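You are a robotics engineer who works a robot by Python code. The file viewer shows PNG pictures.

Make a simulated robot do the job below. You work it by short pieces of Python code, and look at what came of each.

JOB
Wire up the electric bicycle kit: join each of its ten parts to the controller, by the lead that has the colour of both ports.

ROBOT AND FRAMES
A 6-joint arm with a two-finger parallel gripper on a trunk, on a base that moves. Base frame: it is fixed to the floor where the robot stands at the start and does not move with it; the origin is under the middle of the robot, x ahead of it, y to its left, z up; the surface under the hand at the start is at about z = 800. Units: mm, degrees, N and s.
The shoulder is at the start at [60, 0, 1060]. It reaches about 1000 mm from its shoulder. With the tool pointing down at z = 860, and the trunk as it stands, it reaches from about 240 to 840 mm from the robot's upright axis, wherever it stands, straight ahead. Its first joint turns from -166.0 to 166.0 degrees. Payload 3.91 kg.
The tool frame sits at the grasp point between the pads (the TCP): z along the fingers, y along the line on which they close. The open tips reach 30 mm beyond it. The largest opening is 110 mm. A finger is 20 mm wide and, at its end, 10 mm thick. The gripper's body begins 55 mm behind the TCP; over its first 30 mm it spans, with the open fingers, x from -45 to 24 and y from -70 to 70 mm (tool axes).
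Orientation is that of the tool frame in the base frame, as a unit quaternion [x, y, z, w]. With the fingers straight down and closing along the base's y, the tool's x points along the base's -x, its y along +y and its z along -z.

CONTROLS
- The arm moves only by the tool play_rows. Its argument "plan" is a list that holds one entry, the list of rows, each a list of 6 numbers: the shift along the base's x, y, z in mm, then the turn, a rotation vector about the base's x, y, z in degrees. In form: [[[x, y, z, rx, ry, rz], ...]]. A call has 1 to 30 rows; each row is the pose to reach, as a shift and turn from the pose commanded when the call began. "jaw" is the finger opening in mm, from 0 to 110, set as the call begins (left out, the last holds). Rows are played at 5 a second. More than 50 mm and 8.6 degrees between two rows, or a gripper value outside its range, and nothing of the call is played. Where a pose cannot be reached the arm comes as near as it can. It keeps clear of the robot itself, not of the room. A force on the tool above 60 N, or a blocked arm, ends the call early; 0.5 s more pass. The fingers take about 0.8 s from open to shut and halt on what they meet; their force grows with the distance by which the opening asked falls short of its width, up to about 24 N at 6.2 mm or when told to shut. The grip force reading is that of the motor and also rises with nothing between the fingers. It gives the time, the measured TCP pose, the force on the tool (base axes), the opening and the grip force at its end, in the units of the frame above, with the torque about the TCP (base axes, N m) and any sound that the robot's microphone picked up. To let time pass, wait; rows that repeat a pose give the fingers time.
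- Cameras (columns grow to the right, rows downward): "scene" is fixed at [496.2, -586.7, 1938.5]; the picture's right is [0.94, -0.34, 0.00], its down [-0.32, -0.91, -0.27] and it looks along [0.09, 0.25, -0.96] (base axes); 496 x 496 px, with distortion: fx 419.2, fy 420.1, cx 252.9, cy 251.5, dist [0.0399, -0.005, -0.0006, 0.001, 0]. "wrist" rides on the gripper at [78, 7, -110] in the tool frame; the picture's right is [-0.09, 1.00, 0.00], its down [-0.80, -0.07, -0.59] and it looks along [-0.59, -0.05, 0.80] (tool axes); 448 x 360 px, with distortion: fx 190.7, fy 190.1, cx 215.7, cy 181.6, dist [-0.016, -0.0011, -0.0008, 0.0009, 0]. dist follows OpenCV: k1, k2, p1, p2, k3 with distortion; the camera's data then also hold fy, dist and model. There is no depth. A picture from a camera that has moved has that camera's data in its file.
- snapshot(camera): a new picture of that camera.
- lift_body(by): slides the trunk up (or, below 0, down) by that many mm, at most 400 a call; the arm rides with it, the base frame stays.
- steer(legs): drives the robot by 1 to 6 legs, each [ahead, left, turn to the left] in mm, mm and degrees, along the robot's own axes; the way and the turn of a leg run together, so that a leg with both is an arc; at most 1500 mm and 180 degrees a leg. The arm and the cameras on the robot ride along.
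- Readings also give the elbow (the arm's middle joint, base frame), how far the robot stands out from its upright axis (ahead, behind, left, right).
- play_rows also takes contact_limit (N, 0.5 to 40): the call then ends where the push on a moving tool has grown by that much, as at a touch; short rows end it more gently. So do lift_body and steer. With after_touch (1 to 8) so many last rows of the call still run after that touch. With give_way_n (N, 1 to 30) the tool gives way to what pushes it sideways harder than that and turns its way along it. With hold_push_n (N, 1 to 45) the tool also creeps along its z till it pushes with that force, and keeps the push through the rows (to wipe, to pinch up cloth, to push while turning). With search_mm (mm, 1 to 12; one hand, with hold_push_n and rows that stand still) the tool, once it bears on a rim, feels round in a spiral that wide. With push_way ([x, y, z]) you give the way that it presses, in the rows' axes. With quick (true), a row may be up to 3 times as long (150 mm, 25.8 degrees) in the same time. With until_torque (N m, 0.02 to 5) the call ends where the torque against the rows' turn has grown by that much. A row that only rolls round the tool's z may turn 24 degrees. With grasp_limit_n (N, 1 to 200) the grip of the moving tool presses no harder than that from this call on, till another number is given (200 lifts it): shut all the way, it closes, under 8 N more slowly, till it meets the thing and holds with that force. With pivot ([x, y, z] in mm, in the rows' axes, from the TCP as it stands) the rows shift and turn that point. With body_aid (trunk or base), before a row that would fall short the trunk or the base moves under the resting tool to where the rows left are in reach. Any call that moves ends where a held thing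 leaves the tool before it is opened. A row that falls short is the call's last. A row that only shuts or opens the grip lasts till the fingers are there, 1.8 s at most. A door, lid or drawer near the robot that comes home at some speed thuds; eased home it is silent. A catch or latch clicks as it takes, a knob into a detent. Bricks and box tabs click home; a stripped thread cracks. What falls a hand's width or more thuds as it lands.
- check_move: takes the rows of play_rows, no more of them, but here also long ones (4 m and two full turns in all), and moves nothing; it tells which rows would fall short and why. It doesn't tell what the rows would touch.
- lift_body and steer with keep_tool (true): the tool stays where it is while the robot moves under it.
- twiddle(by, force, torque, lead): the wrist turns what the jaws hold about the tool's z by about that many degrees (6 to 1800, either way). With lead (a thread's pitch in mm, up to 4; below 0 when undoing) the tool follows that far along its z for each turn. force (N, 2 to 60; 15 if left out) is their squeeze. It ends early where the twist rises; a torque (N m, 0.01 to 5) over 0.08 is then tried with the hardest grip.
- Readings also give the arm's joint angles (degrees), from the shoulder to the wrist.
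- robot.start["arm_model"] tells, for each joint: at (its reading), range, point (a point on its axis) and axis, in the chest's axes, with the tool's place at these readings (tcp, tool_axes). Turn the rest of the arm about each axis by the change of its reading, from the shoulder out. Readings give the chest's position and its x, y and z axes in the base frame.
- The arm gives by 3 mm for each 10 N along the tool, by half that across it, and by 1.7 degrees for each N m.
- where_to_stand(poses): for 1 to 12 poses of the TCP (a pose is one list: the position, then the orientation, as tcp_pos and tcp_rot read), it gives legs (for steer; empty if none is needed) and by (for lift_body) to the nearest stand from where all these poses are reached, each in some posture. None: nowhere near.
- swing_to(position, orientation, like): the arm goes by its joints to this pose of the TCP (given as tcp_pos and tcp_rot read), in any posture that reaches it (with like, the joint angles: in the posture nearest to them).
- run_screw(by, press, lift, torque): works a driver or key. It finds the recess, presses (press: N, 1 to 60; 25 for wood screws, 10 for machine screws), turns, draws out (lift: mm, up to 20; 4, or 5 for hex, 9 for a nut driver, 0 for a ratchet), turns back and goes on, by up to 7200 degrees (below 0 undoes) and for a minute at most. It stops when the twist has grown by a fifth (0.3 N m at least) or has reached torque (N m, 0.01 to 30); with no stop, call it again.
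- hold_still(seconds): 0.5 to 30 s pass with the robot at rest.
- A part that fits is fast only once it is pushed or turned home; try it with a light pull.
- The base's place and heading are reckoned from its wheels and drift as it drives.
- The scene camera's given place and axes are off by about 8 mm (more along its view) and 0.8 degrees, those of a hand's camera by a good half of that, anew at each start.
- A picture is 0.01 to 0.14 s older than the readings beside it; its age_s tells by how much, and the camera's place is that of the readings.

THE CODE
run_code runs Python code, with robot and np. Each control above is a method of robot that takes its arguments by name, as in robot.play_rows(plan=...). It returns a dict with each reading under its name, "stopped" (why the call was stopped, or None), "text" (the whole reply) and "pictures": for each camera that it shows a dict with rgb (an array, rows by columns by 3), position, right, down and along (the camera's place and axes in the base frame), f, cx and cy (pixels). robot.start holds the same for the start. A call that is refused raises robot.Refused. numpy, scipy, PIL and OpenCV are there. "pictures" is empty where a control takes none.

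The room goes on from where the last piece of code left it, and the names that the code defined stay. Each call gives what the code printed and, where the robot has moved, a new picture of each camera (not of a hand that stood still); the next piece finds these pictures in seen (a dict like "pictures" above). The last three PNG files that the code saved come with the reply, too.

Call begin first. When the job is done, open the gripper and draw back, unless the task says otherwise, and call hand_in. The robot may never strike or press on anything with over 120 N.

Request:
begin()

```text
The code runs in /workdir/runs/start0.
t: 0.0
tcp_pos: [466.5, -14.4, 1166.1]
tcp_rot: [0.0, 1.0, 0.0, 0.0]
force: [-0.2, 0.4, -0.1]
torque: [-0.02, -0.02, -0.01]
finger_gap: 109.9
grip_force: 0.1
joint angles: [-7.0, 14.3, 0.0, 86.8, 0.0, 78.9, 7.0]
elbow: [116.6, 7.9, 1487.2]
trunk travel left (down, up): [-475.0, 65.0]
robot x, y, heading: [2.6, -1.4, -0.3]
stands out: [512.0, 280.0, 280.0, 280.0]
chest position: [1.1, 0.5, 1059.5]
chest axes: [[1.0, 0.0, -0.0006], [0.0, 1.0, 0.0], [0.0006, 0.0, 1.0]]
at 0 s; pictures: scene, wrist
```

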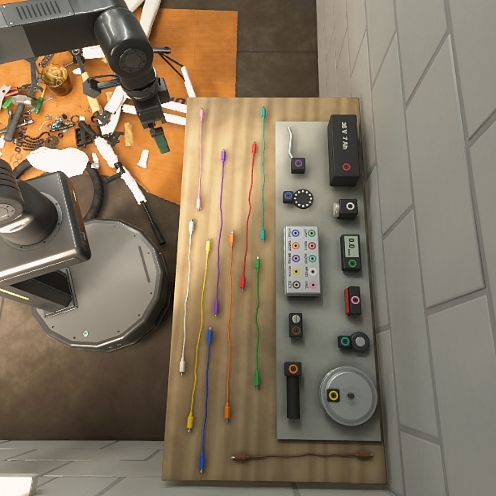

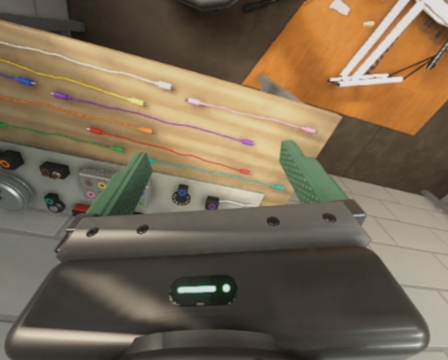

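```python
import cv2, json
from PIL import Image
print({k:(v if k!='pictures' else None) for k,v in robot.start.items()})
for k,p in robot.start['pictures'].items():
    print(k,{a:b for a,b in p.items() if a!='rgb'})
im=robot.start['pictures']['scene']['rgb']
Image.fromarray(im[85:495,150:400]).resize((1000,1640),Image.LANCZOS).save('a.png')
```

```text
{'stopped': None, 'text': 't: 0.0\ntcp_pos: [466.5, -14.4, 1166.1]\ntcp_rot: [0.0, 1.0, 0.0, 0.0]\nforce: [-0.2, 0.4, -0.1]\ntorque: [-0.02, -0.02, -0.01]\nfinger_gap: 109.9\ngrip_force: 0.1\njoint angles: [-7.0, 14.3, 0.0, 86.8, 0.0, 78.9, 7.0]\nelbow: [116.6, 7.9, 1487.2]\ntrunk travel left (down, up): [-475.0, 65.0]\nrobot x, y, heading: [2.6, -1.4, -0.3]\nstands out: [512.0, 280.0, 280.0, 280.0]\nchest position: [1.1, 0.5, 1059.5]\nchest axes: [[1.0, 0.0, -0.0006], [0.0, 1.0, 0.0], [0.0006, 0.0, 1.0]]', 't': 0.0, 'tcp_pos': [466.5, -14.4, 1166.1], 'tcp_rot': [0.0, 1.0, 0.0, 0.0], 'force': [-0.2, 0.4, -0.1], 'torque': [-0.02, -0.02, -0.01], 'finger_gap': 109.9, 'grip_force': 0.1, 'joint angles': [-7.0, 14.3, 0.0, 86.8, 0.0, 78.9, 7.0], 'elbow': [116.6, 7.9, 1487.2], 'trunk travel left (down, up)': [-475.0, 65.0], 'robot x, y, heading': [2.6, -1.4, -0.3], 'stands out': [512.0, 280.0, 280.0, 280.0], 'chest position': [1.1, 0.5, 1059.5], 'chest axes': [[1.0, 0.0, -0.0006], [0.0, 1.0, 0.0], [0.0006, 0.0, 1.0]], 'pictures': None, 'arm_model': {'at': [-6.98, 14.32, 0.0, 86.75, -0.01, 78.92, 6.99], 'range': [[-164.0, 164.0], [-84.0, 118.0], [0.0, 0.0], [2.0, 152.0], [-164.0, 164.0], [-115.0, 115.0], [-172.0, 172.0]], 'point': [[59.5, 0.0, -179.8], [59.4, 0.0, 0.2], [91.0, 3.8, 125.2], [116.7, 7.0, 429.2], [219.4, 19.6, 358.0], [465.8, -15.8, 311.2], [465.8, -15.8, 241.2]], 'axis': [[0.0006, 0.0, -1.0], [-0.1216, 0.9926, 0.0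], [0.0, 0.0, 0.0], [-0.1216, 0.9926, 0.0], [0.9742, 0.1193, -0.1916], [-0.1216, 0.9926, -0.0001], [0.0007, 0.0, -1.0]], 'slides': [False, False, False, False, False, False, False], 'tcp': [465.9, -15.8, 106.2], 'tool_axes': [[-1.0, 0.0, -0.0007], [0.0, 1.0, 0.0], [0.0007, 0.0, -1.0]]}}
scene {'position': array([ 496.2, -586.7, 1938.5]), 'right': array([ 0.9419, -0.336 ,  0.    ]), 'down': array([-0.3235, -0.9069, -0.27  ]), 'along': array([ 0.0907,  0.2543, -0.9629]), 'f': 419.2, 'cx': 252.9, 'cy': 251.5, 'fy': 420.1, 'dist': array([ 0.0399, -0.005 , -0.0006,  0.001 ,  0.    ]), 'model': 'radial', 'age_s': 0.043}
wrist {'position': array([ 388. ,   -7.9, 1274.6]), 'right': array([ 8.88e-02,  9.96e-01, -3.00e-04]), 'down': array([ 0.8016, -0.0713,  0.5936]), 'along': array([ 0.5913, -0.053 , -0.8047]), 'f': 190.7, 'cx': 215.7, 'cy': 181.6, 'fy': 190.1, 'dist': array([-0.016 , -0.0011, -0.0008,  0.0009,  0.    ]), 'model': 'radial', 'age_s': 0.024}
at 0 s; pictures: a.png
```

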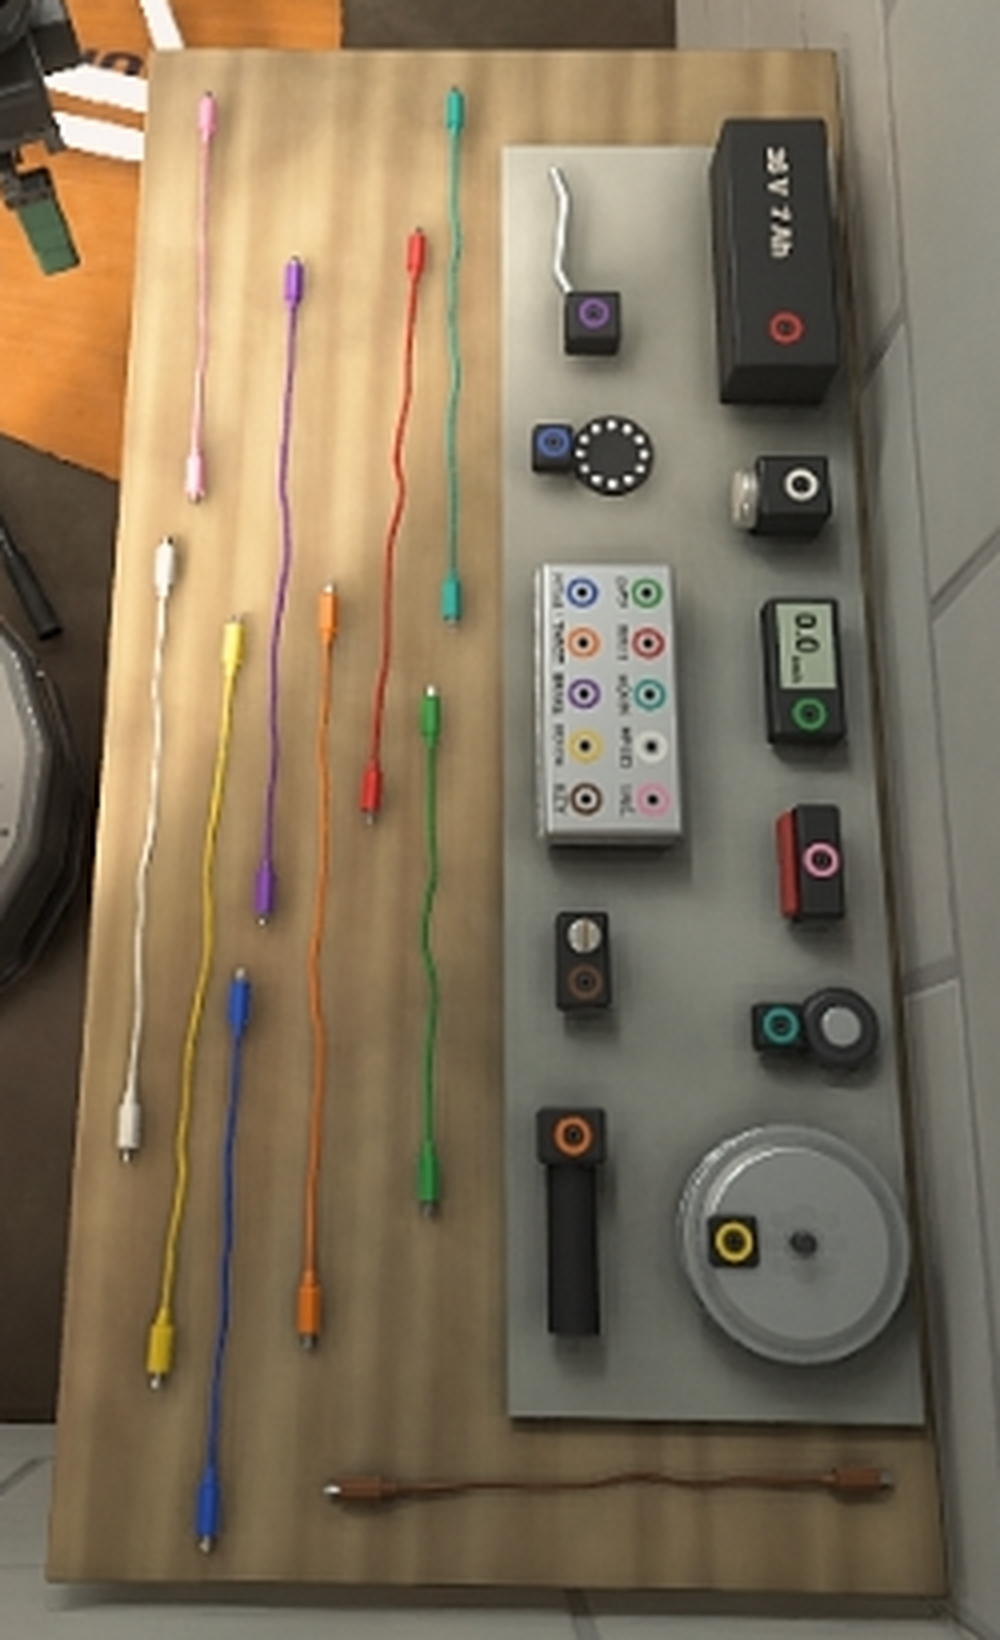

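```python
from scipy.spatial.transform import Rotation as Rot, Slerp
np.set_printoptions(precision=2,suppress=True,linewidth=160)
def Kof(p): return np.array([[p['f'],0,p['cx']],[0,p['fy'],p['cy']],[0,0,1.]])
def Rof(p): return np.array([p['right'],p['down'],p['along']]).T
def rays(p,uv):
    uv=np.array(uv,float).reshape(-1,1,2)
    n=cv2.undistortPoints(uv,Kof(p),np.array(p['dist'],float)).reshape(-1,2)
    d=np.c_[n,np.ones(len(n))]@Rof(p).T
    return d/np.linalg.norm(d,axis=1,keepdims=True)
def unproj(p,uv,z):
    d=rays(p,uv); o=np.array(p['position'])
    return o+d*((np.array(z)-o[2])/d[:,2])[:,None]
def proj(p,X):
    X=np.array(X,float).reshape(-1,3)
    c=(X-p['position'])@Rof(p)
    uv,_=cv2.projectPoints(c,np.zeros(3),np.zeros(3),Kof(p),np.array(p['dist'],float))
    return uv.reshape(-1,2)
S0=robot.start['pictures']['scene']
def z2(u,v): return (150+(u+.5)/4-.5,85+(v+.5)/4-.5)
for n,q in dict(tl=(150,50),tr=(835,52),bl=(48,1580),br=(946,1594),btl=(503,147),bbl=(510,1415),bbr=(923,1423)).items():
    print(n,unproj(S0,[z2(*q)],800)[0])
for n,q in dict(cblue=(582,592),cgreen=(647,592),cbrown=(586,799),cpink=(652,799)).items():
    print(n,unproj(S0,[z2(*q)],845)[0])
print(robot.start['pictures']['wrist']['rgb'].shape)
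Image.fromarray(robot.start['pictures']['wrist']['rgb']).resize((1344,1080),Image.LANCZOS).save('a.png')
Image.fromarray(S0['rgb']).resize((1240,1240),Image.LANCZOS).save('b.png')
```

```text
tl [577.59 253.46 800.  ]
tr [1079.33   71.25  800.  ]
bl [ 202.27 -751.35  800.  ]
br [ 711.11 -939.32  800.  ]
btl [807.66  81.2  800.  ]
bbl [ 497.94 -760.83  800.  ]
bbr [ 737.78 -849.56  800.  ]
cblue [ 726.24 -286.3   845.  ]
cgreen [ 768.11 -301.27  845.  ]
cbrown [ 676.7  -421.39  845.  ]
cpink [ 717.81 -436.01  845.  ]
(360, 448, 3)
at 0 s; pictures: a.png, b.png
```

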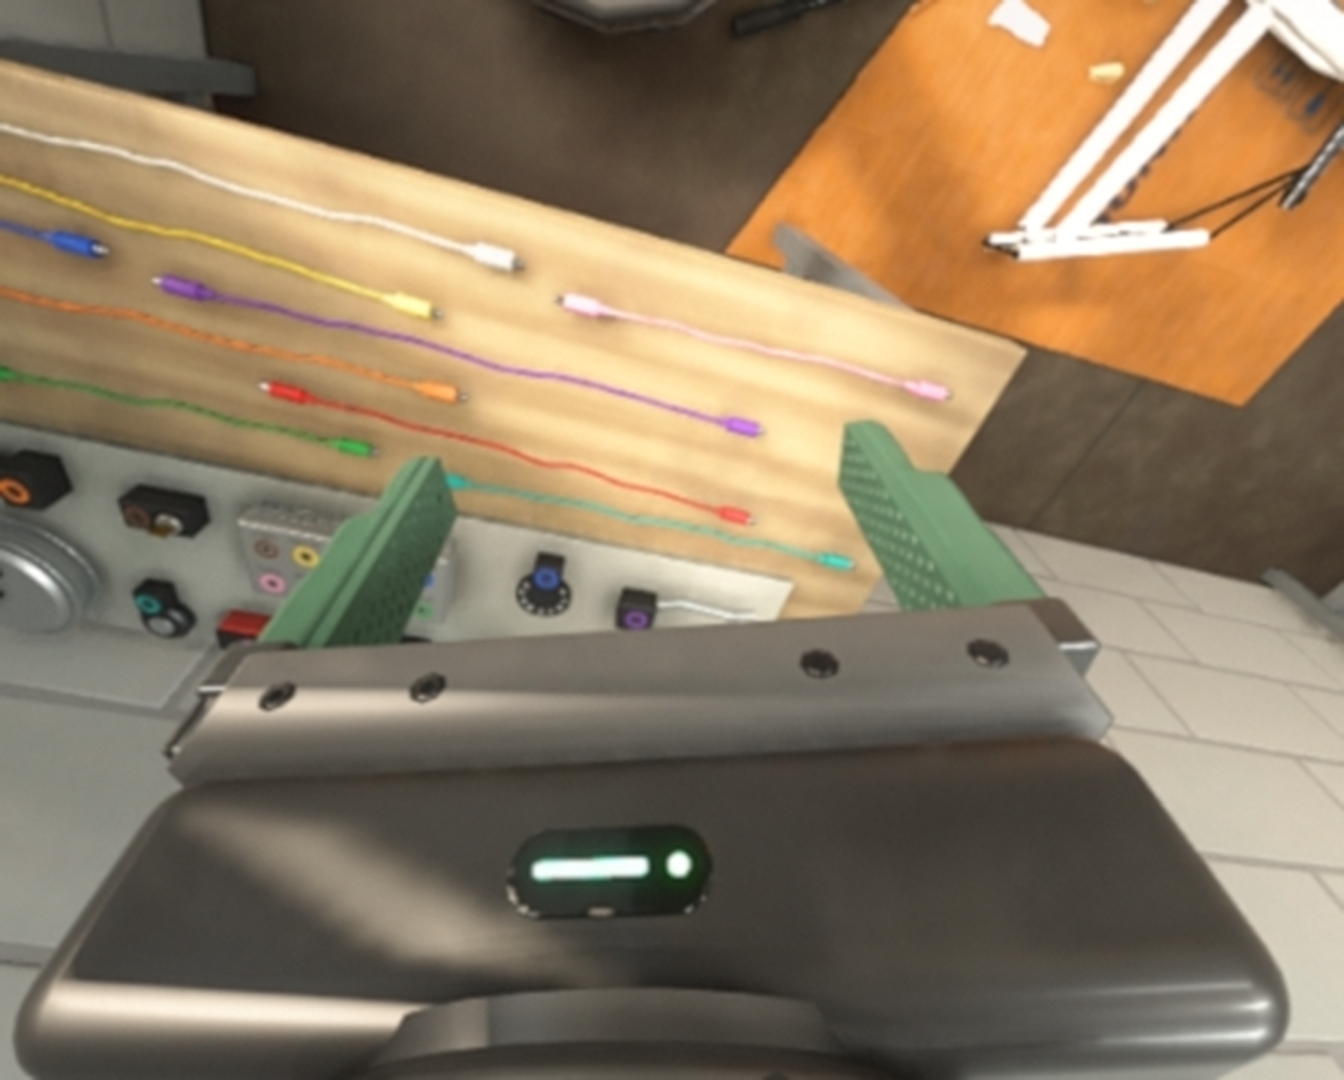

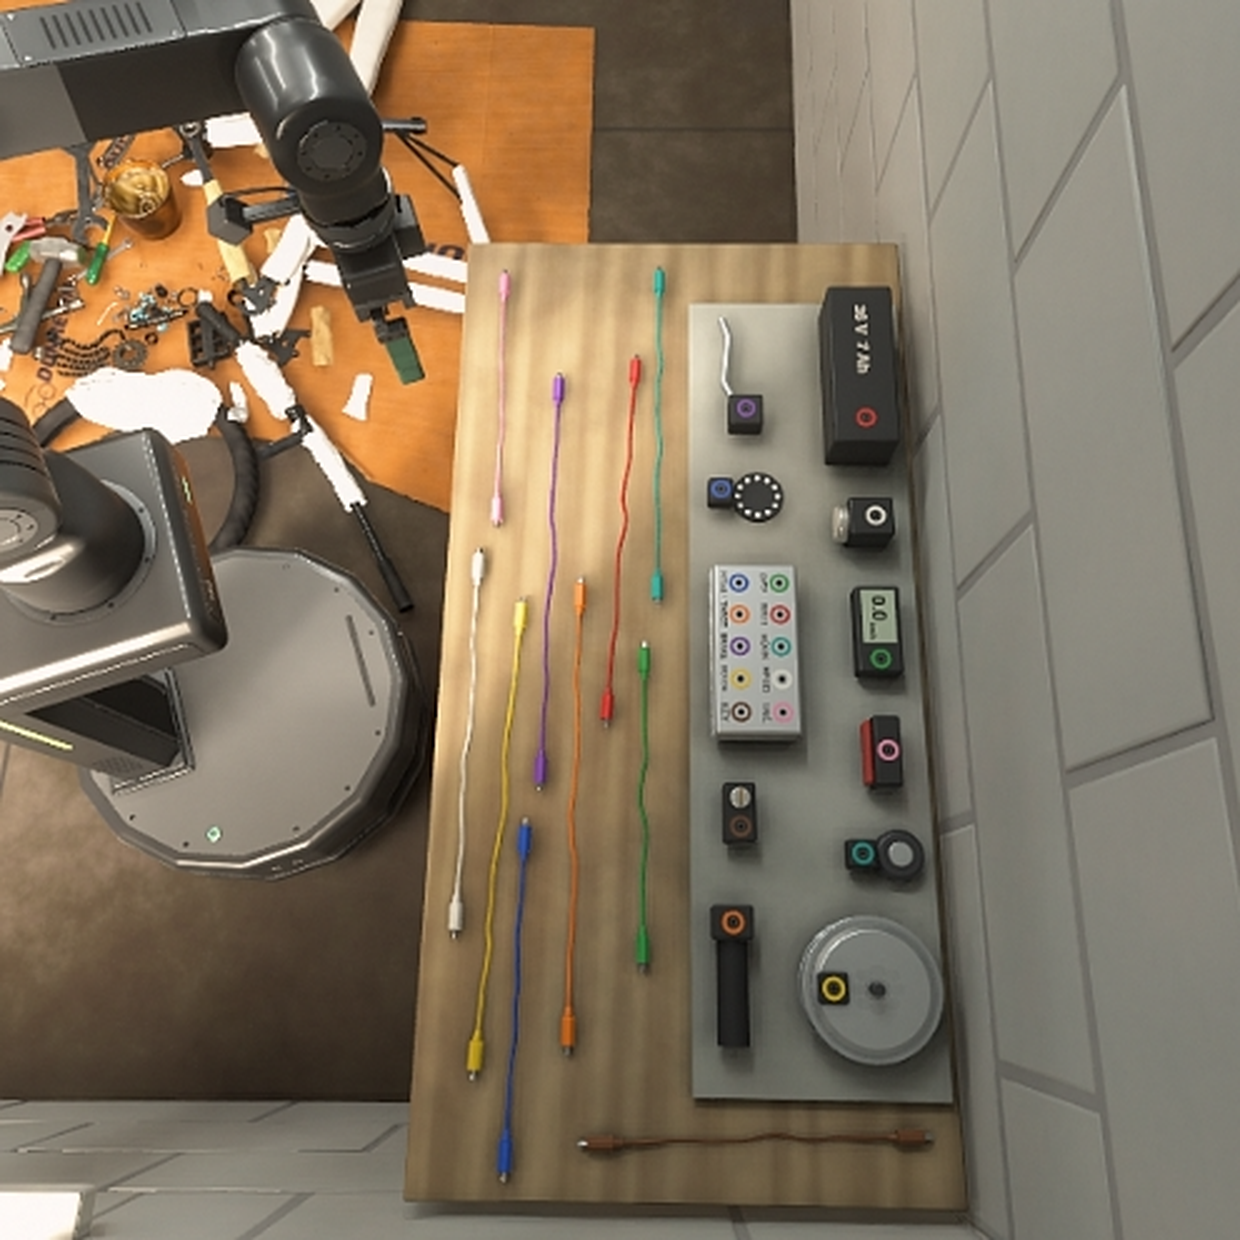

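```python
lib = r'''
import numpy as np, cv2, pickle, time
from PIL import Image, ImageDraw
from scipy.spatial.transform import Rotation as Rot, Slerp
RT=Rot.from_euler('z',-20,degrees=True).as_matrix()   # table axes -> base
def B(p): return np.array(p,float)@RT.T
def T(p): return np.array(p,float)@RT
def ori(az,tilt):
    """table-frame tool rotation. az: heading of tool -x when upright (camera on the opposite side); tilt>0: fingers lean toward az (camera under)"""
    R0=Rot.from_quat([0,1,0,0])
    return (Rot.from_euler('z',az,degrees=True)*Rot.from_euler('y',-tilt,degrees=True)*R0).as_matrix()
class St: pass
st=St(); st.last=None; st.log=[]
def upd(r):
    if 'tcp_pos' in r: st.last=r
    return r
def pose(r=None):
    r=r or st.last
    return T(r['tcp_pos']), RT.T@Rot.from_quat(r['tcp_rot']).as_matrix()
def brief(r=None):
    r=r or st.last
    p,R=pose(r)
    print('t',r['t'],'p',p.round(1),'z',R[:,2].round(2),'F',T(r['force']).round(1),'gap',r['finger_gap'],r['grip_force'],'J',r['joint angles'],'stop',r['stopped'],r.get('sound',''))
def mkrows(way,step=40,astep=7.5,start=None):
    p0,R0=start or pose()
    rows=[]; pp,Rp=p0,R0
    for p,R in way:
        p=np.array(p,float); R=Rp if R is None else R
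        rv=Rot.from_matrix(R@Rp.T).as_rotvec()
        n=int(max(1,np.ceil(np.linalg.norm(p-pp)/step),np.ceil(np.degrees(np.linalg.norm(rv))/astep)))
        for i in range(1,n+1):
            s=i/n
            rows.append((pp+(p-pp)*s,Rot.from_rotvec(rv*s).as_matrix()@Rp))
        pp,Rp=p,R
    return rows
def rel(rows,base):
    p0,R0=base
    return [[float(x) for x in np.r_[B(p-p0),B(Rot.from_matrix(R@R0.T).as_rotvec(degrees=True))]] for p,R in rows]
def check(way):
    return robot.check_move(plan=[rel([(np.array(p,float),R) for p,R in way],pose())])['text']
'''
open('lib.py','w').write(lib); exec(lib)
upd(robot.start); brief()
print(ori(0,0),ori(0,30))
print(check([((650,-90,1050),ori(0,0))]))
print(T(unproj(S0,[(370,180),(385,480)],800)))
print(proj(S0,[[388,-8,1275]]))
```

```text
t 0.0 p [ 443.3  146.  1166.1] z [ 0.  0. -1.] F [-0.3  0.3 -0.1] gap 109.9 0.1 J [-7.0, 14.3, 0.0, 86.8, 0.0, 78.9, 7.0] stop None 
[[-1.  0.  0.]
 [ 0.  1.  0.]
 [ 0.  0. -1.]] [[-0.87  0.    0.5 ]
 [ 0.    1.    0.  ]
 [-0.5   0.   -0.87]]
every row is in reach
[[1008.39  158.08  800.  ]
 [ 987.41 -632.84  800.  ]]
[[91.15 81.36]]
at 0 s; pictures: scene, wrist
```

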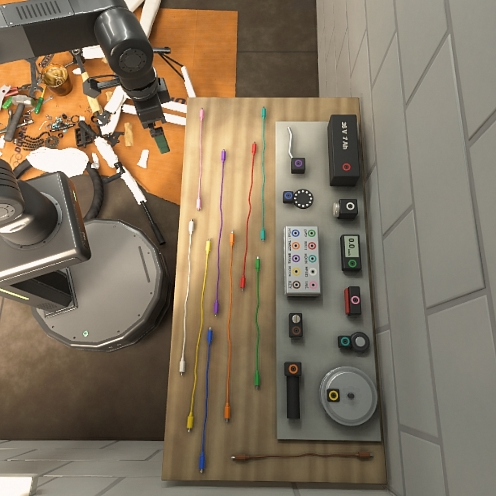

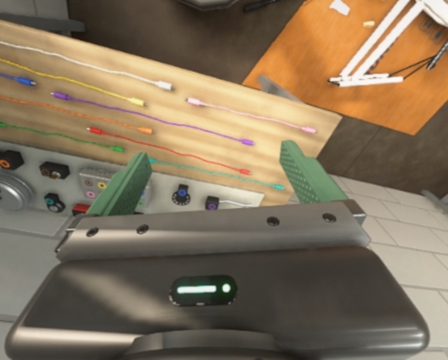

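```python
lib2 = r'''
st.cmd=None
def cmdpose():
    return st.cmd if st.cmd is not None else pose()
def go(way,step=40,astep=7.5,hold=0,quiet=False,**kw):
    if isinstance(way,tuple): way=[way]
    rows=mkrows(way,step,astep,start=cmdpose())
    rows+= [rows[-1]]*hold
    while rows:
        ch,rows=rows[:30],rows[30:]
        r=upd(robot.play_rows(plan=[rel(ch,cmdpose())],**kw))
        p,R=pose()
        err=np.linalg.norm(p-ch[-1][0]); aerr=np.degrees(Rot.from_matrix(R@ch[-1][1].T).magnitude())
        if r['stopped'] or err>6 or aerr>3:
            st.cmd=None
            print('!! stopped:',r['stopped'],'err',round(err,1),round(aerr,1)); 
            if not quiet: print(r['text'])
            return r
        st.cmd=ch[-1]
    if not quiet: brief()
    return r
def snap(c='wrist'):
    r=robot.snapshot(camera=c)
    p=dict(r['pictures'][c])
    p['tool']=pose(); 
    return p
def save(im,name,s=2,box=None):
    if isinstance(im,dict): im=im['rgb']
    if box is not None: im=im[int(box[1]):int(box[3]),int(box[0]):int(box[2])]
    Image.fromarray(im).resize((int(im.shape[1]*s),int(im.shape[0]*s)),Image.BICUBIC).save(name)
'''
open('lib2.py','w').write(lib2); exec(lib2)
r=go(((700,-90,1020),ori(0,25)))
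print(r['text']); print(r['pictures'].keys())
w=snap(); save(w,'a.png',3)
```

```text
t 3.1 p [ 699.2  -90.5 1019.3] z [ 0.42  0.   -0.91] F [0. 0. 1.] gap 109.9 0.0 J [24.7, 43.3, 0.0, 71.6, 3.2, 40.2, -6.9] stop None 
t: 3.1
tcp_pos: [626.1, -324.2, 1019.3]
tcp_rot: [0.169, 0.962, -0.037, 0.213]
force: [0.0, 0.0, 1.0]
torque: [0.02, -0.01, -0.01]
finger_gap: 109.9
grip_force: 0.0
joint angles: [24.7, 43.3, 0.0, 71.6, 3.2, 40.2, -6.9]
elbow: [295.9, -108.8, 1407.6]
joints allow a turn about the tool's z of: [180.0, -160.0]
trunk travel left (down, up): [-475.0, 65.0]
robot x, y, heading: [2.6, -1.4, -0.3]
stands out: [668.0, 280.0, 280.0, 394.0]
chest position: [0.7, -1.8, 1059.2]
chest axes: [[1.0, 0.0, -0.0013], [0.0, 1.0, 0.0009], [0.0013, -0.0009, 1.0]]
dict_keys([])
at 3 s; pictures: scene, wrist, a.png
```

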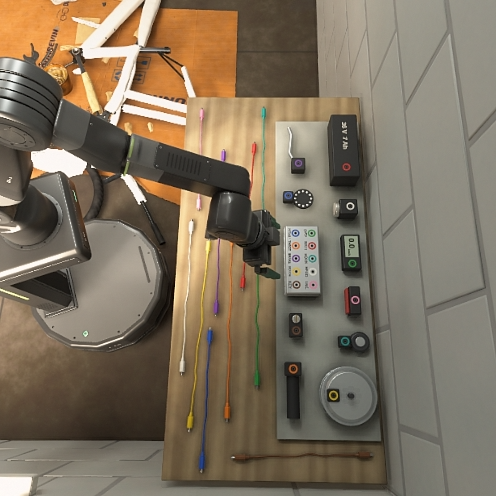

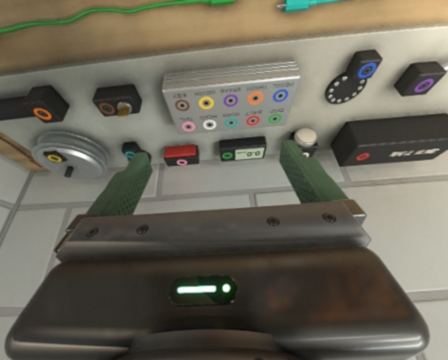

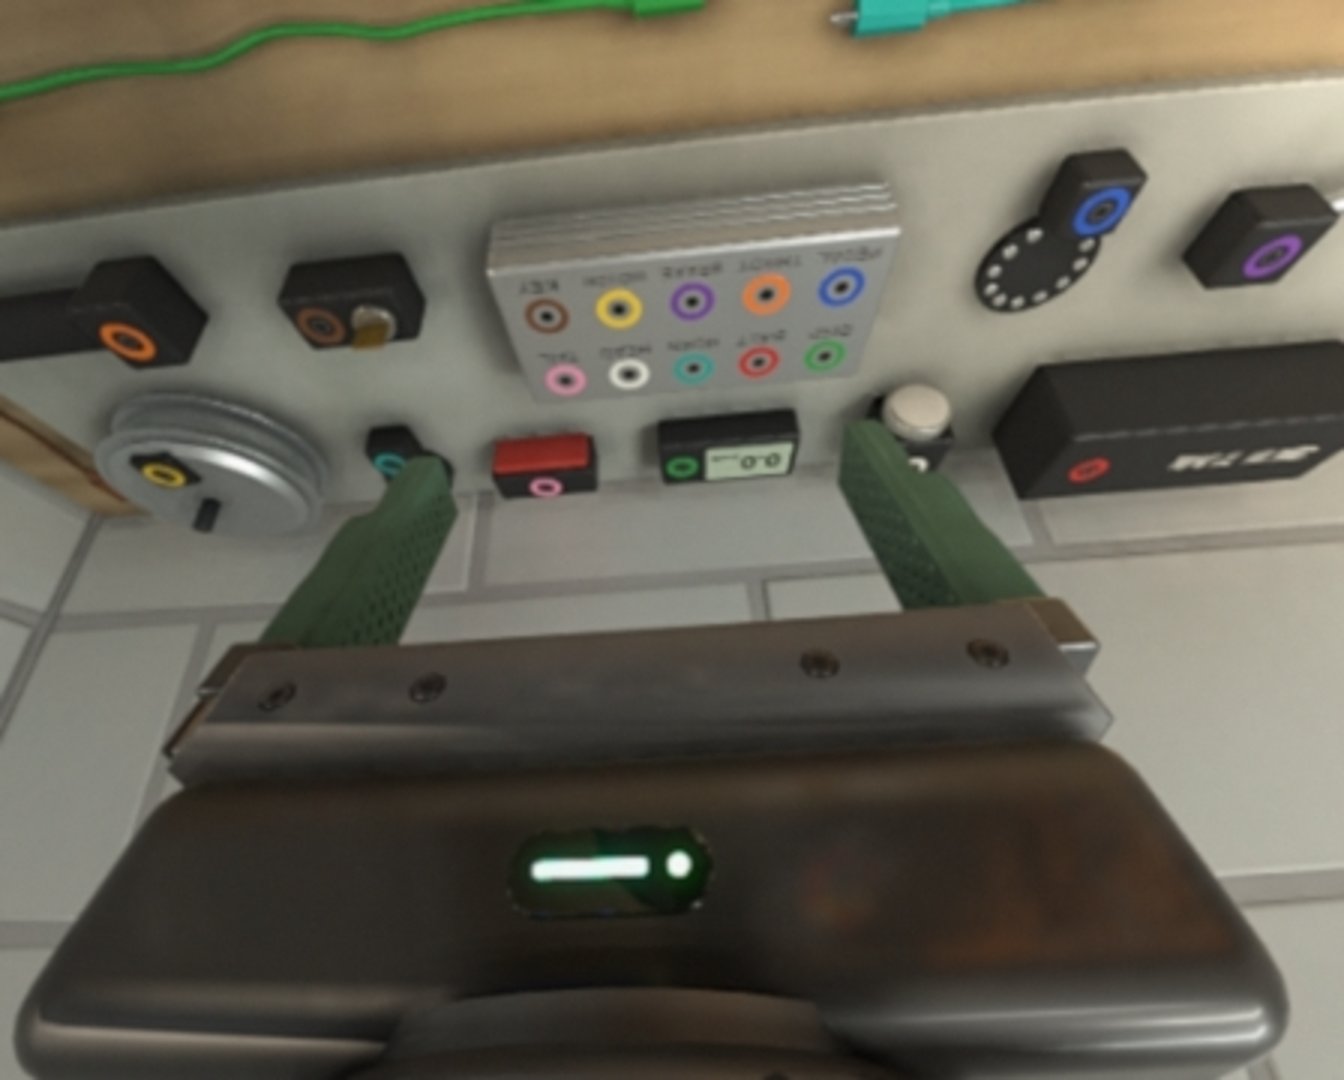

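```python
views=[w]
go(((690,-60,880),ori(0,0)),hold=1)
w=snap(); views.append(w); save(w,'a.png',3)
go(((690,-60,870),ori(0,-25)),hold=1)
w=snap(); views.append(w); save(w,'b.png',3)
```

```text
t 4.5 p [690.1 -63.4 880.3] z [-0. -0. -1.] F [-0.4  0.1 -0.1] gap 109.9 0.1 J [21.7, 60.9, 0.0, 59.9, 0.0, 59.2, -1.9] stop None 
t 5.9 p [689.7 -62.9 870.6] z [-0.42  0.   -0.91] F [-0.6 -0.4 -0.3] gap 109.9 0.0 J [21.3, 73.8, 0.0, 36.3, -0.5, 94.6, -1.4] stop None
at 6 s; pictures: scene, wrist, a.png, b.png
```

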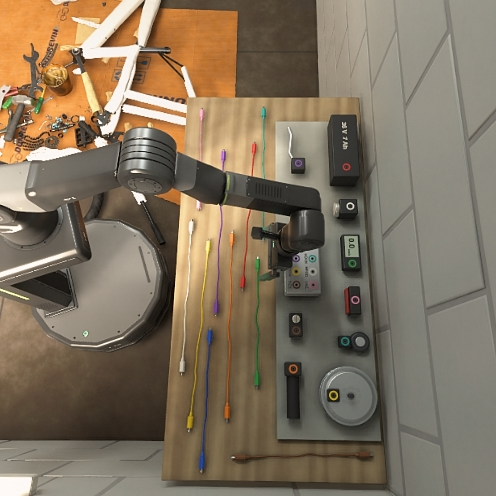

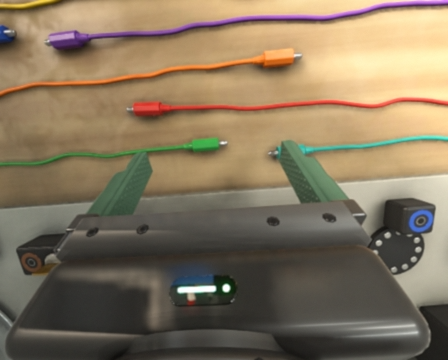

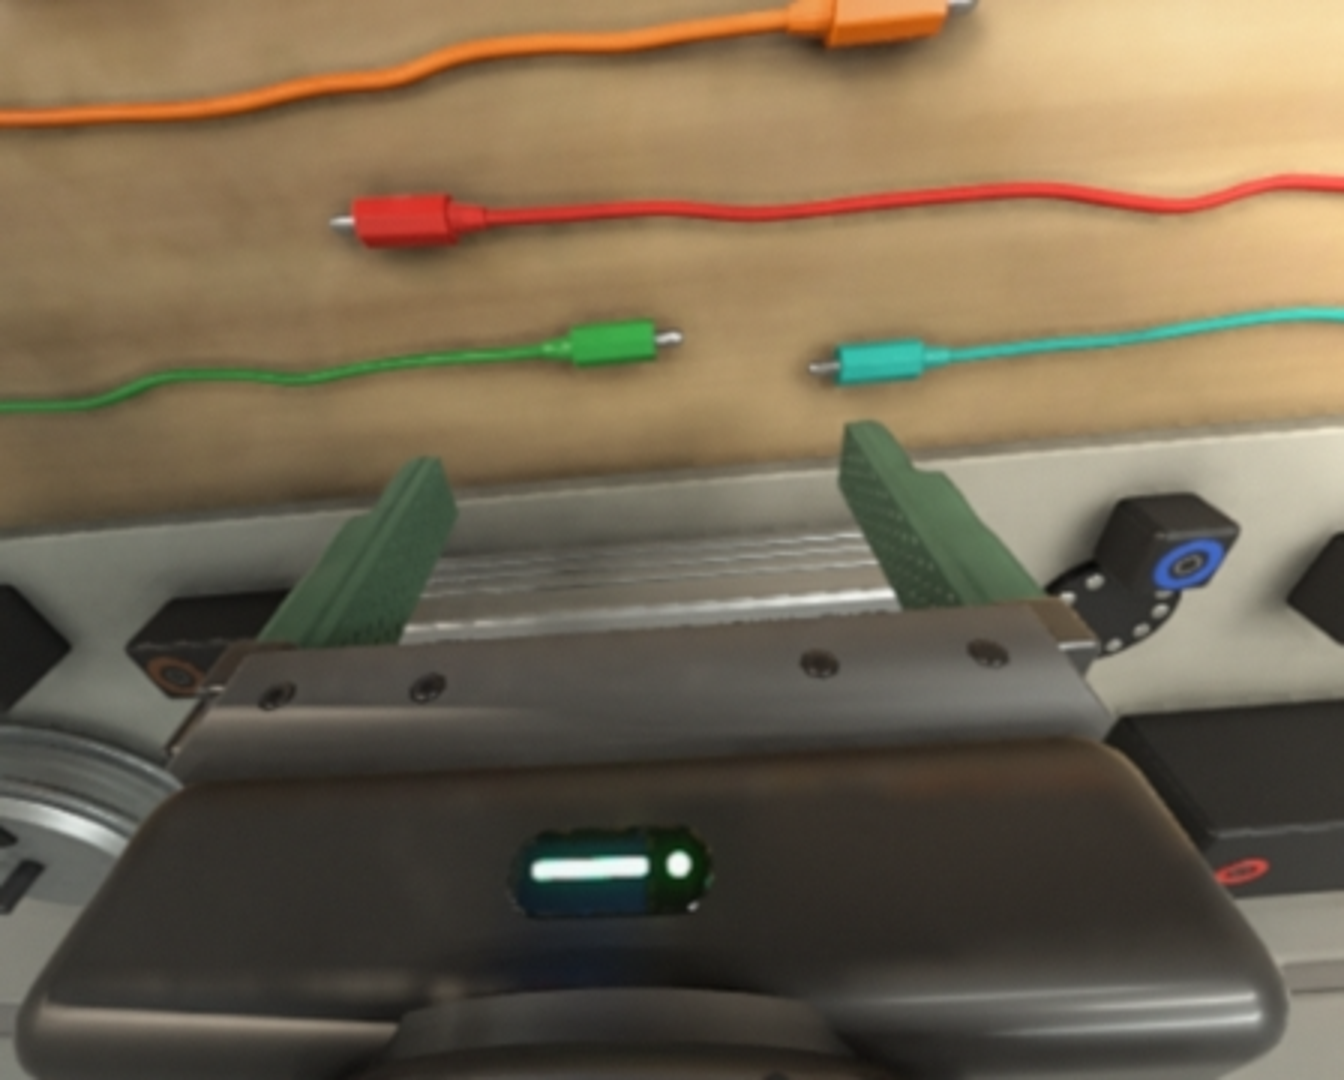

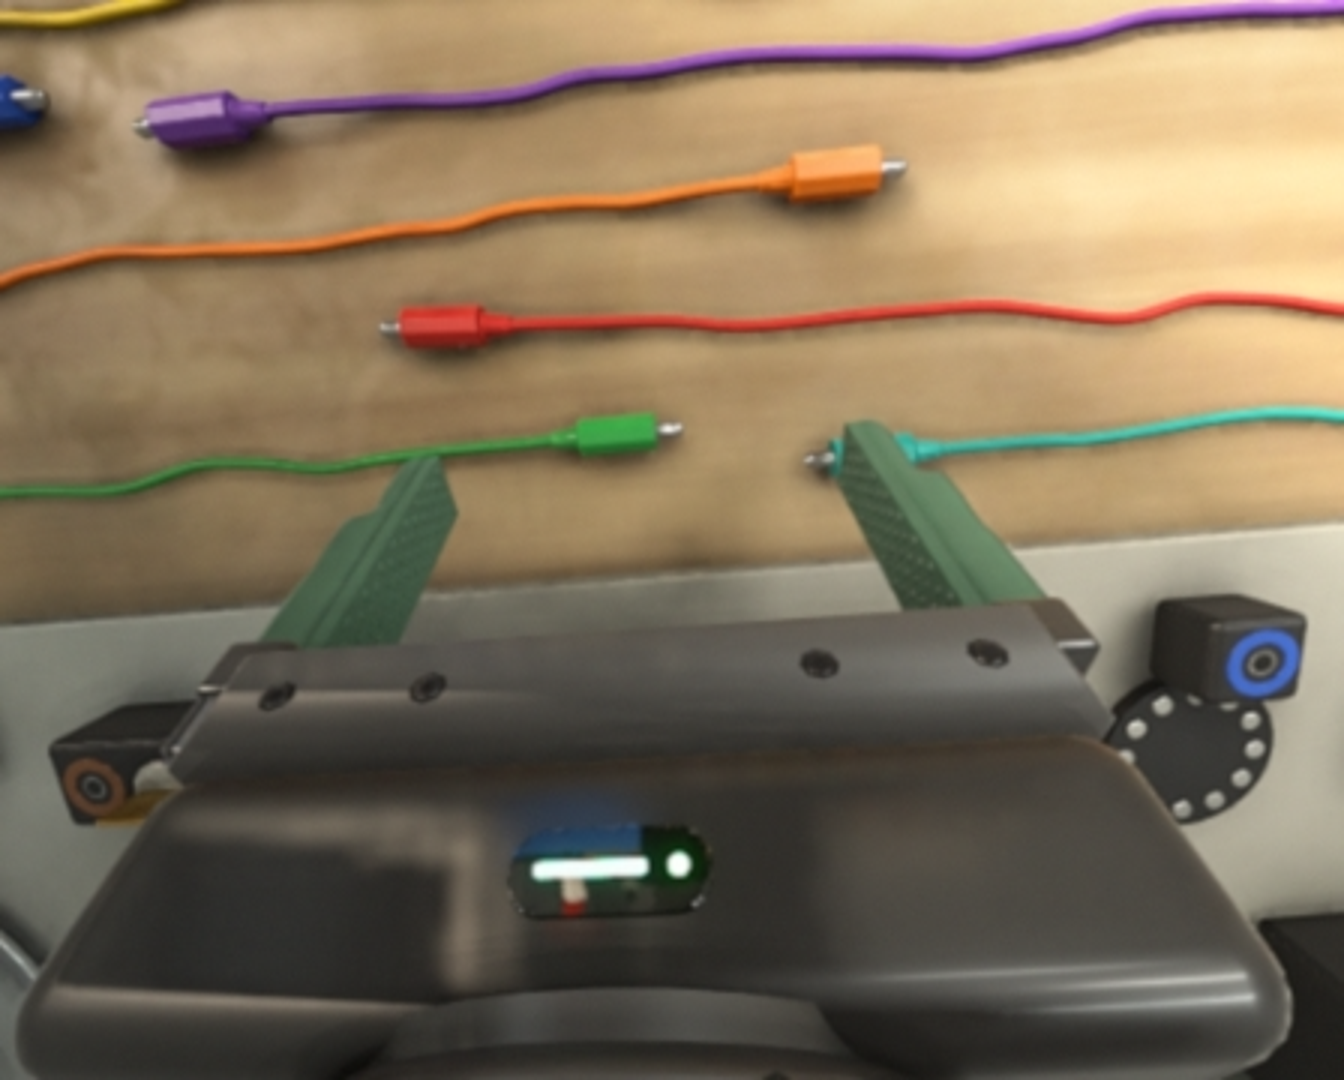

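```python
print(T(unproj(S0,[(90,258),(65,172)],880)), T(unproj(S0,[(163,244),(167,280)],30)), T(unproj(S0,[(100,440),(160,441)],0)), T(unproj(S0,[(318,90),(316,10)],0)))
go([((640,-40,1000),ori(0,0)),((480,60,1100),ori(10,0))])
r=upd(robot.steer(legs=[[0,0,-20],[0,-120,0],[110,0,0]])); st.cmd=None
print(r['text'])
```

```text
[[ 241.78 -105.13  880.  ]
 [ 147.52  137.86  880.  ]] [[236.56 187.6   30.  ]
 [266.23  14.05  30.  ]] [[  22.4  -667.59   -0.  ]
 [ 275.29 -671.71    0.  ]] [[1004.84 1057.38    0.  ]
 [1008.85 1572.85    0.  ]]
t 8.8 p [ 480.3   59.  1100.4] z [ 0. -0. -1.] F [ 0.4  0.5 -0.6] gap 109.9 0.0 J [5.9, 20.1, 0.0, 90.8, -0.2, 68.9, 4.4] stop None 
t: 12.3
tcp_pos: [465.3, -416.3, 1099.6]
tcp_rot: [0.261, 0.965, -0.002, 0.0]
force: [0.0, 0.4, -0.3]
torque: [0.0, -0.01, -0.03]
finger_gap: 109.9
grip_force: 0.0
joint angles: [6.0, 20.1, 0.0, 90.9, -0.2, 68.8, 4.3]
elbow: [206.9, -217.9, 1481.6]
trunk travel left (down, up): [-475.0, 65.0]
robot x, y, heading: [55.5, -149.8, -20.1]
stands out: [521.0, 280.0, 280.0, 280.0]
chest position: [61.2, -152.8, 1059.6]
chest axes: [[0.9387, -0.3449, -0.001], [0.3449, 0.9387, 0.0002], [0.0008, -0.0005, 1.0]]
at 12 s; pictures: scene, wrist
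```

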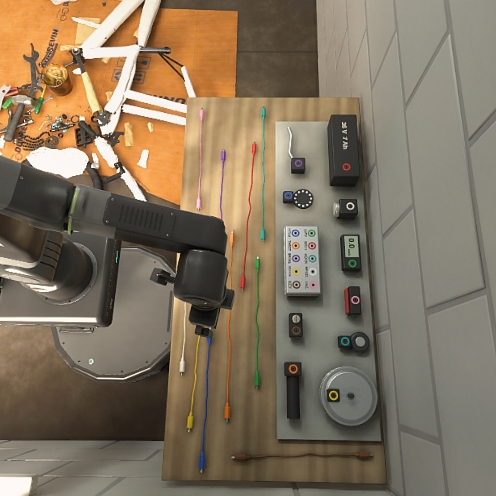

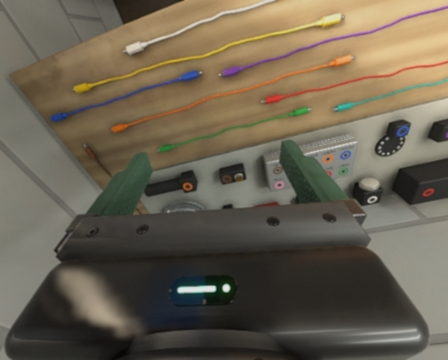

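```python
Rside=np.array([[0,0,1],[ -1,0,0],[0,-1,0]],float)  # columns x,y,z
Rside=Rot.from_euler('x',-90,degrees=True).as_matrix()@ori(0,90)
print(Rside.round(2))
way=[((700,-280,1300),ori(0,60)),((800,-280,1480),Rside)]
print(check(way))
go(way,jaw=20,hold=2)
s=snap('scene'); sside=s
p,R=pose()
im=cv2.resize(s['rgb'],None,fx=3,fy=3,interpolation=cv2.INTER_CUBIC)
for x in range(-100,121,20):
    for z in range(-240,41,20):
        q=proj(s,[B(p+R@[x,0,z])])[0]*3+1
        cv2.circle(im,(int(q[0]),int(q[1])),4 if (x==0 or z==0) else 2,(255,0,0) if x==0 or z==0 else (255,255,0),-1)
save(im,'a.png',1)
```

```text
[[-0.  0.  1.]
 [-1.  0. -0.]
 [-0. -1. -0.]]
every row is in reach
t 17.9 p [ 798.7 -279.1 1479.3] z [ 1.  0. -0.] F [-0.5  0.5  0.3] gap 19.8 0.2 J [14.6, 16.8, 0.0, 59.0, 47.4, 20.5, -135.1] stop None
at 18 s; pictures: scene, wrist, a.png
```

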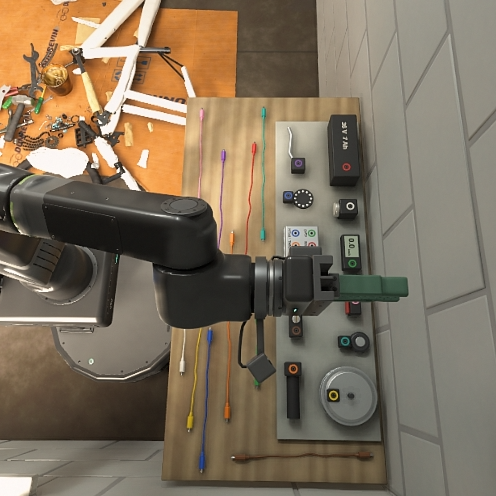

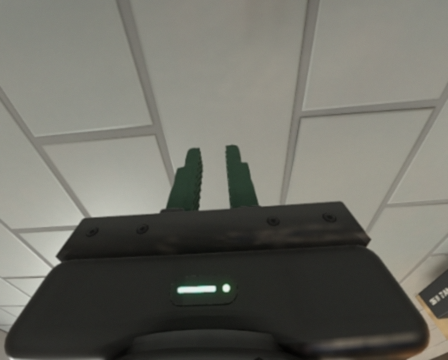

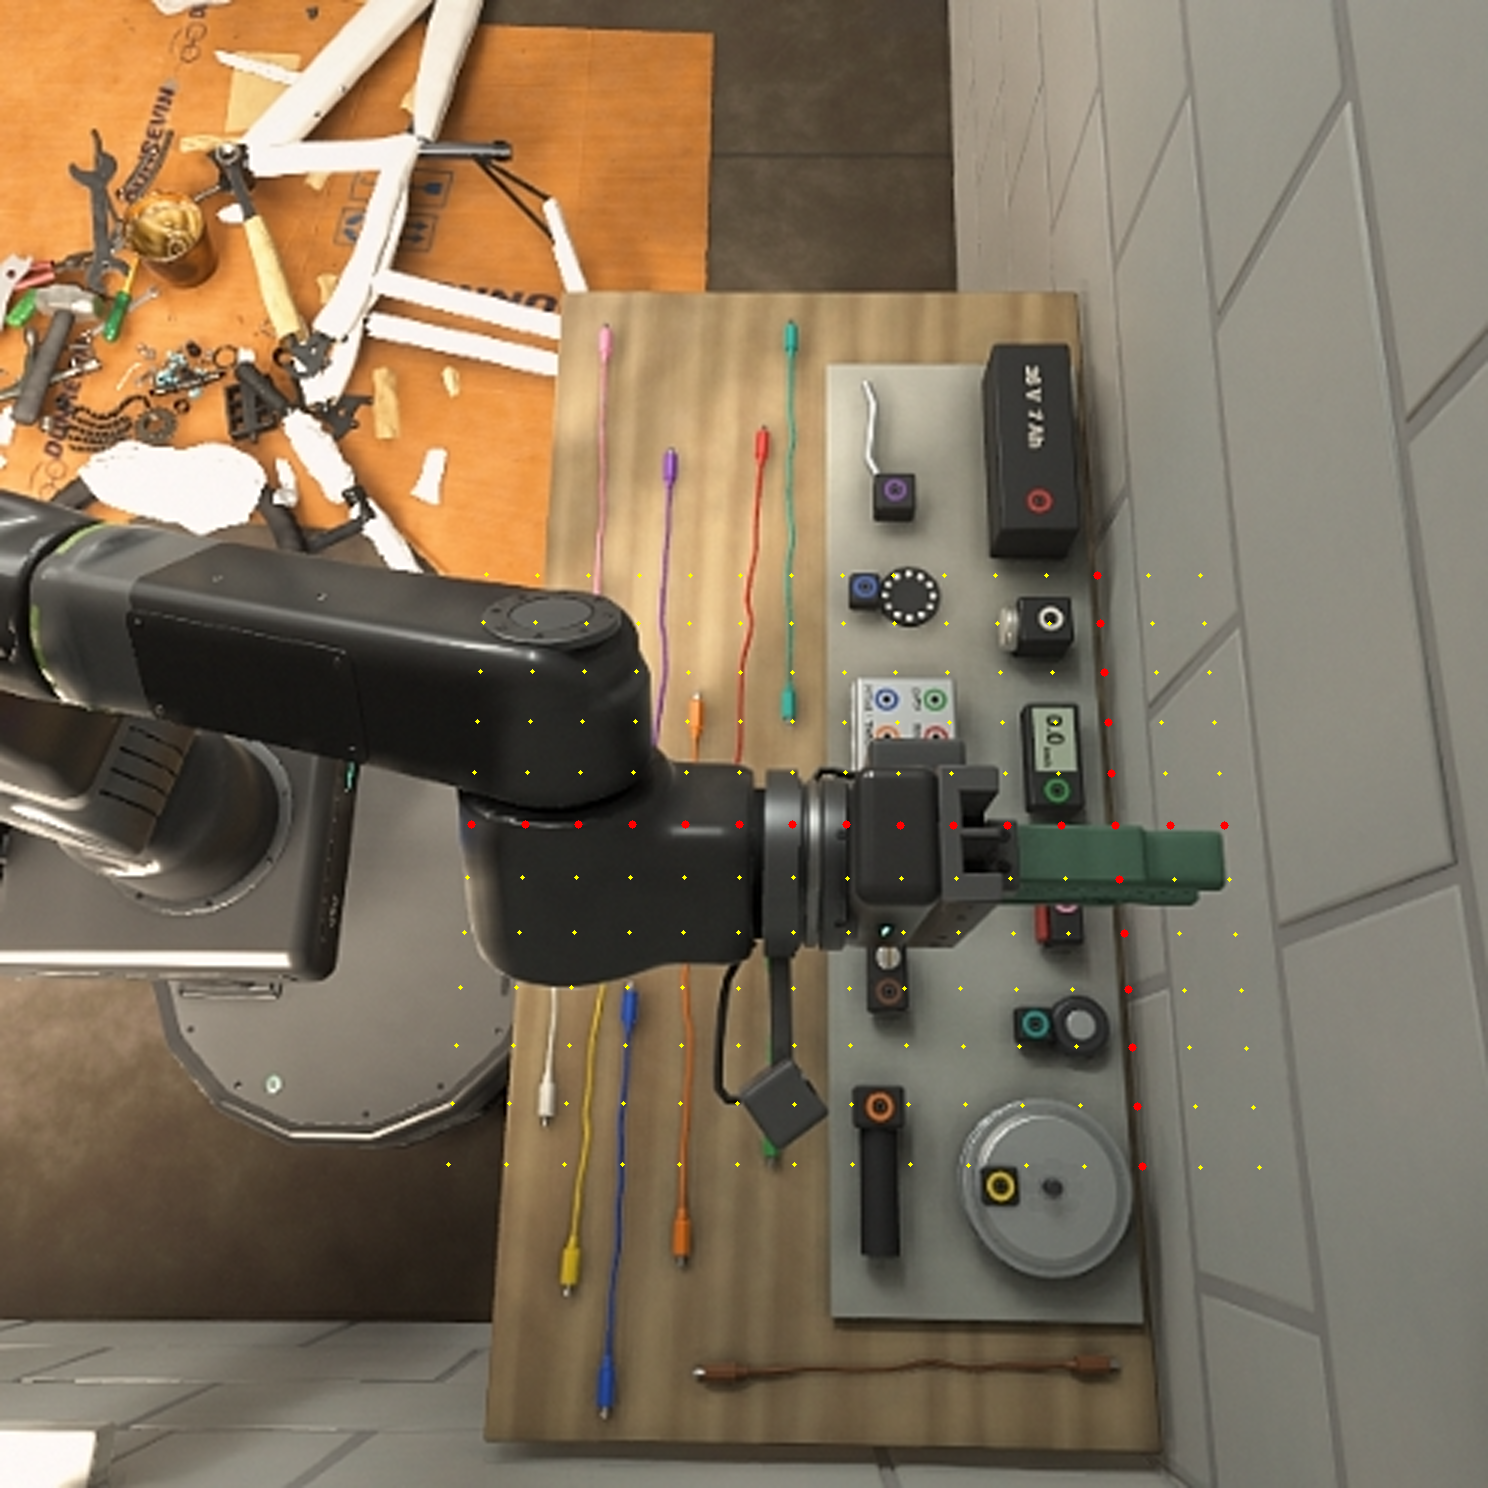

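```python
lib3=r'''
def camtool(w):
    p,R=w['tool']
    return R.T@(T(w['position'])-p), R.T@RT.T@Rof(w)
def aim(target,R,dist,pix=(215,100)):
    d=np.array([(pix[0]-215.7)/190.7,(pix[1]-181.6)/190.1,1]); d/=np.linalg.norm(d)
    return np.array(target,float)-R@(CT+CR@d*dist)
'''
exec(lib3); open('lib3.py','w').write(lib3)
for v in views: print(camtool(v)[0], Rot.from_matrix(camtool(v)[1]).as_rotvec(degrees=True))
CT,CR=camtool(views[1])
go([((700,-250,1300),ori(0,60)),((700,-120,1100),ori(0,10))],jaw=110)
ctr=(803,-93,845)
plan=[(ctr,ori(0,10),230,(215,100)),(ctr,ori(0,35),210,(215,70)),(ctr,ori(0,-20),230,(215,120)),(ctr,ori(60,10),230,(215,100)),(ctr,ori(-60,10),230,(215,100)),(ctr,ori(-90,-30),240,(215,110)),(ctr,ori(90,-30),240,(215,110))]
for t,R,d,px in plan:
    p=aim(t,R,d,px); print(p,check([(p,R)]))
```

```text
[  78.28    7.67 -110.33] [-27.59 -30.06  91.46]
[  78.79    6.52 -108.85] [-27.61 -30.11  91.51]
[  77.38    8.31 -110.04] [-27.48 -30.15  91.72]
t 23.0 p [ 699.  -120.5 1100.2] z [ 0.17  0.   -0.99] F [-0.4 -0.4 -0.4] gap 109.9 0.0 J [-7.8, 28.7, 0.0, 79.4, -1.4, 61.9, 8.5] stop None 
[809.06 -94.21 962.9 ] every row is in reach
[792.2 -97.  959.5] every row is in reach
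[846.15 -92.39 945.58] every row is in reach
[807.08 -88.36 962.9 ] every row is in reach
[804.98 -98.85 962.9 ] every row is in reach
[ 802.96 -165.89  943.87] every row is in reach
[803.04 -20.11 943.87] every row is in reach
at 23 s; pictures: scene, wrist
```

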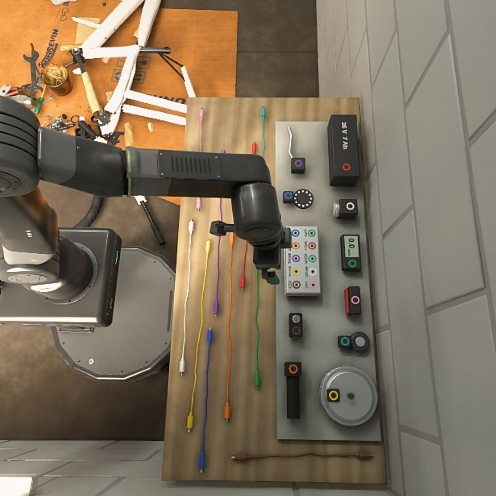

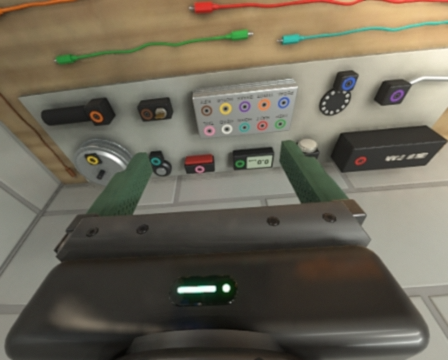

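```python
def snap(c='wrist'):
    r=robot.snapshot(camera=c)
    p=dict(r['pictures'][c])
    p['r']={k:v for k,v in r.items() if k!='pictures'}
    p['tool']=pose(r) if 'tcp_pos' in r else pose()
    p['cmd']=st.cmd
    return p
cal=[]
order=[0,1,2,4,5,3,6]
for i in order:
    t,R,d,px=plan[i]
    p=aim(t,R,d,px)
    if i==3: go((aim(*plan[0]),plan[0][1]),quiet=True)
    go((p,R),hold=3)
    w=snap(); cal.append(w)
    print('   cmd-meas',(w['tool'][0]-p).round(1),camtool(w)[0], Rot.from_matrix(camtool(w)[1]).as_rotvec(degrees=True))
print(w['r'])
def sheet(ims,name,cols=2,s=1.5,box=(0,0,448,230)):
    ims=[(i['rgb'] if isinstance(i,dict) else i) for i in ims]
    if box: ims=[i[box[1]:box[3],box[0]:box[2]] for i in ims]
    while len(ims)%cols: ims.append(np.zeros_like(ims[0]))
    save(np.vstack([np.hstack(ims[k:k+cols]) for k in range(0,len(ims),cols)]),name,s)
sheet(cal,'a.png')
```

```text
t 24.7 p [810.4 -92.6 961.7] z [ 0.17  0.   -0.99] F [ 0.4  0.6 -0.3] gap 109.9 0.1 J [-9.1, 50.9, 0.0, 66.1, -1.9, 53.1, 10.2] stop None 
   cmd-meas [ 1.4  1.6 -1.2] [  78.01    7.48 -109.08] [-27.51 -30.35  91.48]
t 26.2 p [794.9 -96.6 960.1] z [ 0.57 -0.   -0.82] F [-1.  -0.2 -0.2] gap 109.9 0.1 J [-9.3, 44.7, 0.0, 91.6, -30.6, 10.4, 38.0] stop None 
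   cmd-meas [2.7 0.4 0.6] [  78.33    6.41 -111.14] [-27.73 -30.11  91.43]
t 29.2 p [845.6 -93.1 945.5] z [-0.34  0.   -0.94] F [ 0.8 -0.2  0.5] gap 109.9 0.1 J [-7.3, 71.7, 0.0, 26.2, 2.7, 101.8, 7.5] stop None 
   cmd-meas [-0.5 -0.7 -0.1] [  77.21    6.46 -109.87] [-27.6  -30.17  91.49]
t 31.6 p [ 806.  -100.   960.7] z [ 0.08 -0.15 -0.99] F [-0.3 -0.4 -0.2] gap 109.9 0.0 J [-11.0, 52.6, 0.0, 64.2, -10.6, 60.3, 76.1] stop None 
   cmd-meas [ 1.  -1.1 -2.2] [  79.55    6.26 -110.16] [-27.63 -30.2   91.5 ]
t 33.7 p [ 803.3 -169.1  944. ] z [-0.    0.5  -0.87] F [-0.6 -0.4  0.7] gap 109.9 0.0 J [8.0, 58.3, 0.0, 52.5, 30.6, 76.1, 72.5] stop None 
   cmd-meas [ 0.3 -3.2  0.1] [  79.57    4.99 -108.81] [-27.69 -30.15  91.48]
t 39.1 p [806.4 -89.  964.3] z [ 0.08  0.15 -0.99] F [ 0.4 -0.2 -0.3] gap 109.9 0.1 J [-6.4, 52.0, 0.0, 61.2, 9.0, 61.2, -57.4] stop None 
   cmd-meas [-0.7 -0.6  1.4] [  77.48    6.62 -108.67] [-27.5  -30.2   91.48]
t 41.2 p [803.4 -22.1 942.9] z [-0.   -0.5  -0.87] F [-0.7 -0.2 -0.8] gap 109.9 0.2 J [-22.9, 61.4, 0.0, 56.8, -28.1, 76.1, -56.7] stop None 
   cmd-meas [ 0.4 -2.  -1. ] [  75.9     6.56 -110.38] [-27.43 -30.18  91.54]
{'stopped': None, 'text': 'taken', 'taken': ''}
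at 41 s; pictures: scene, wrist, a.png
```

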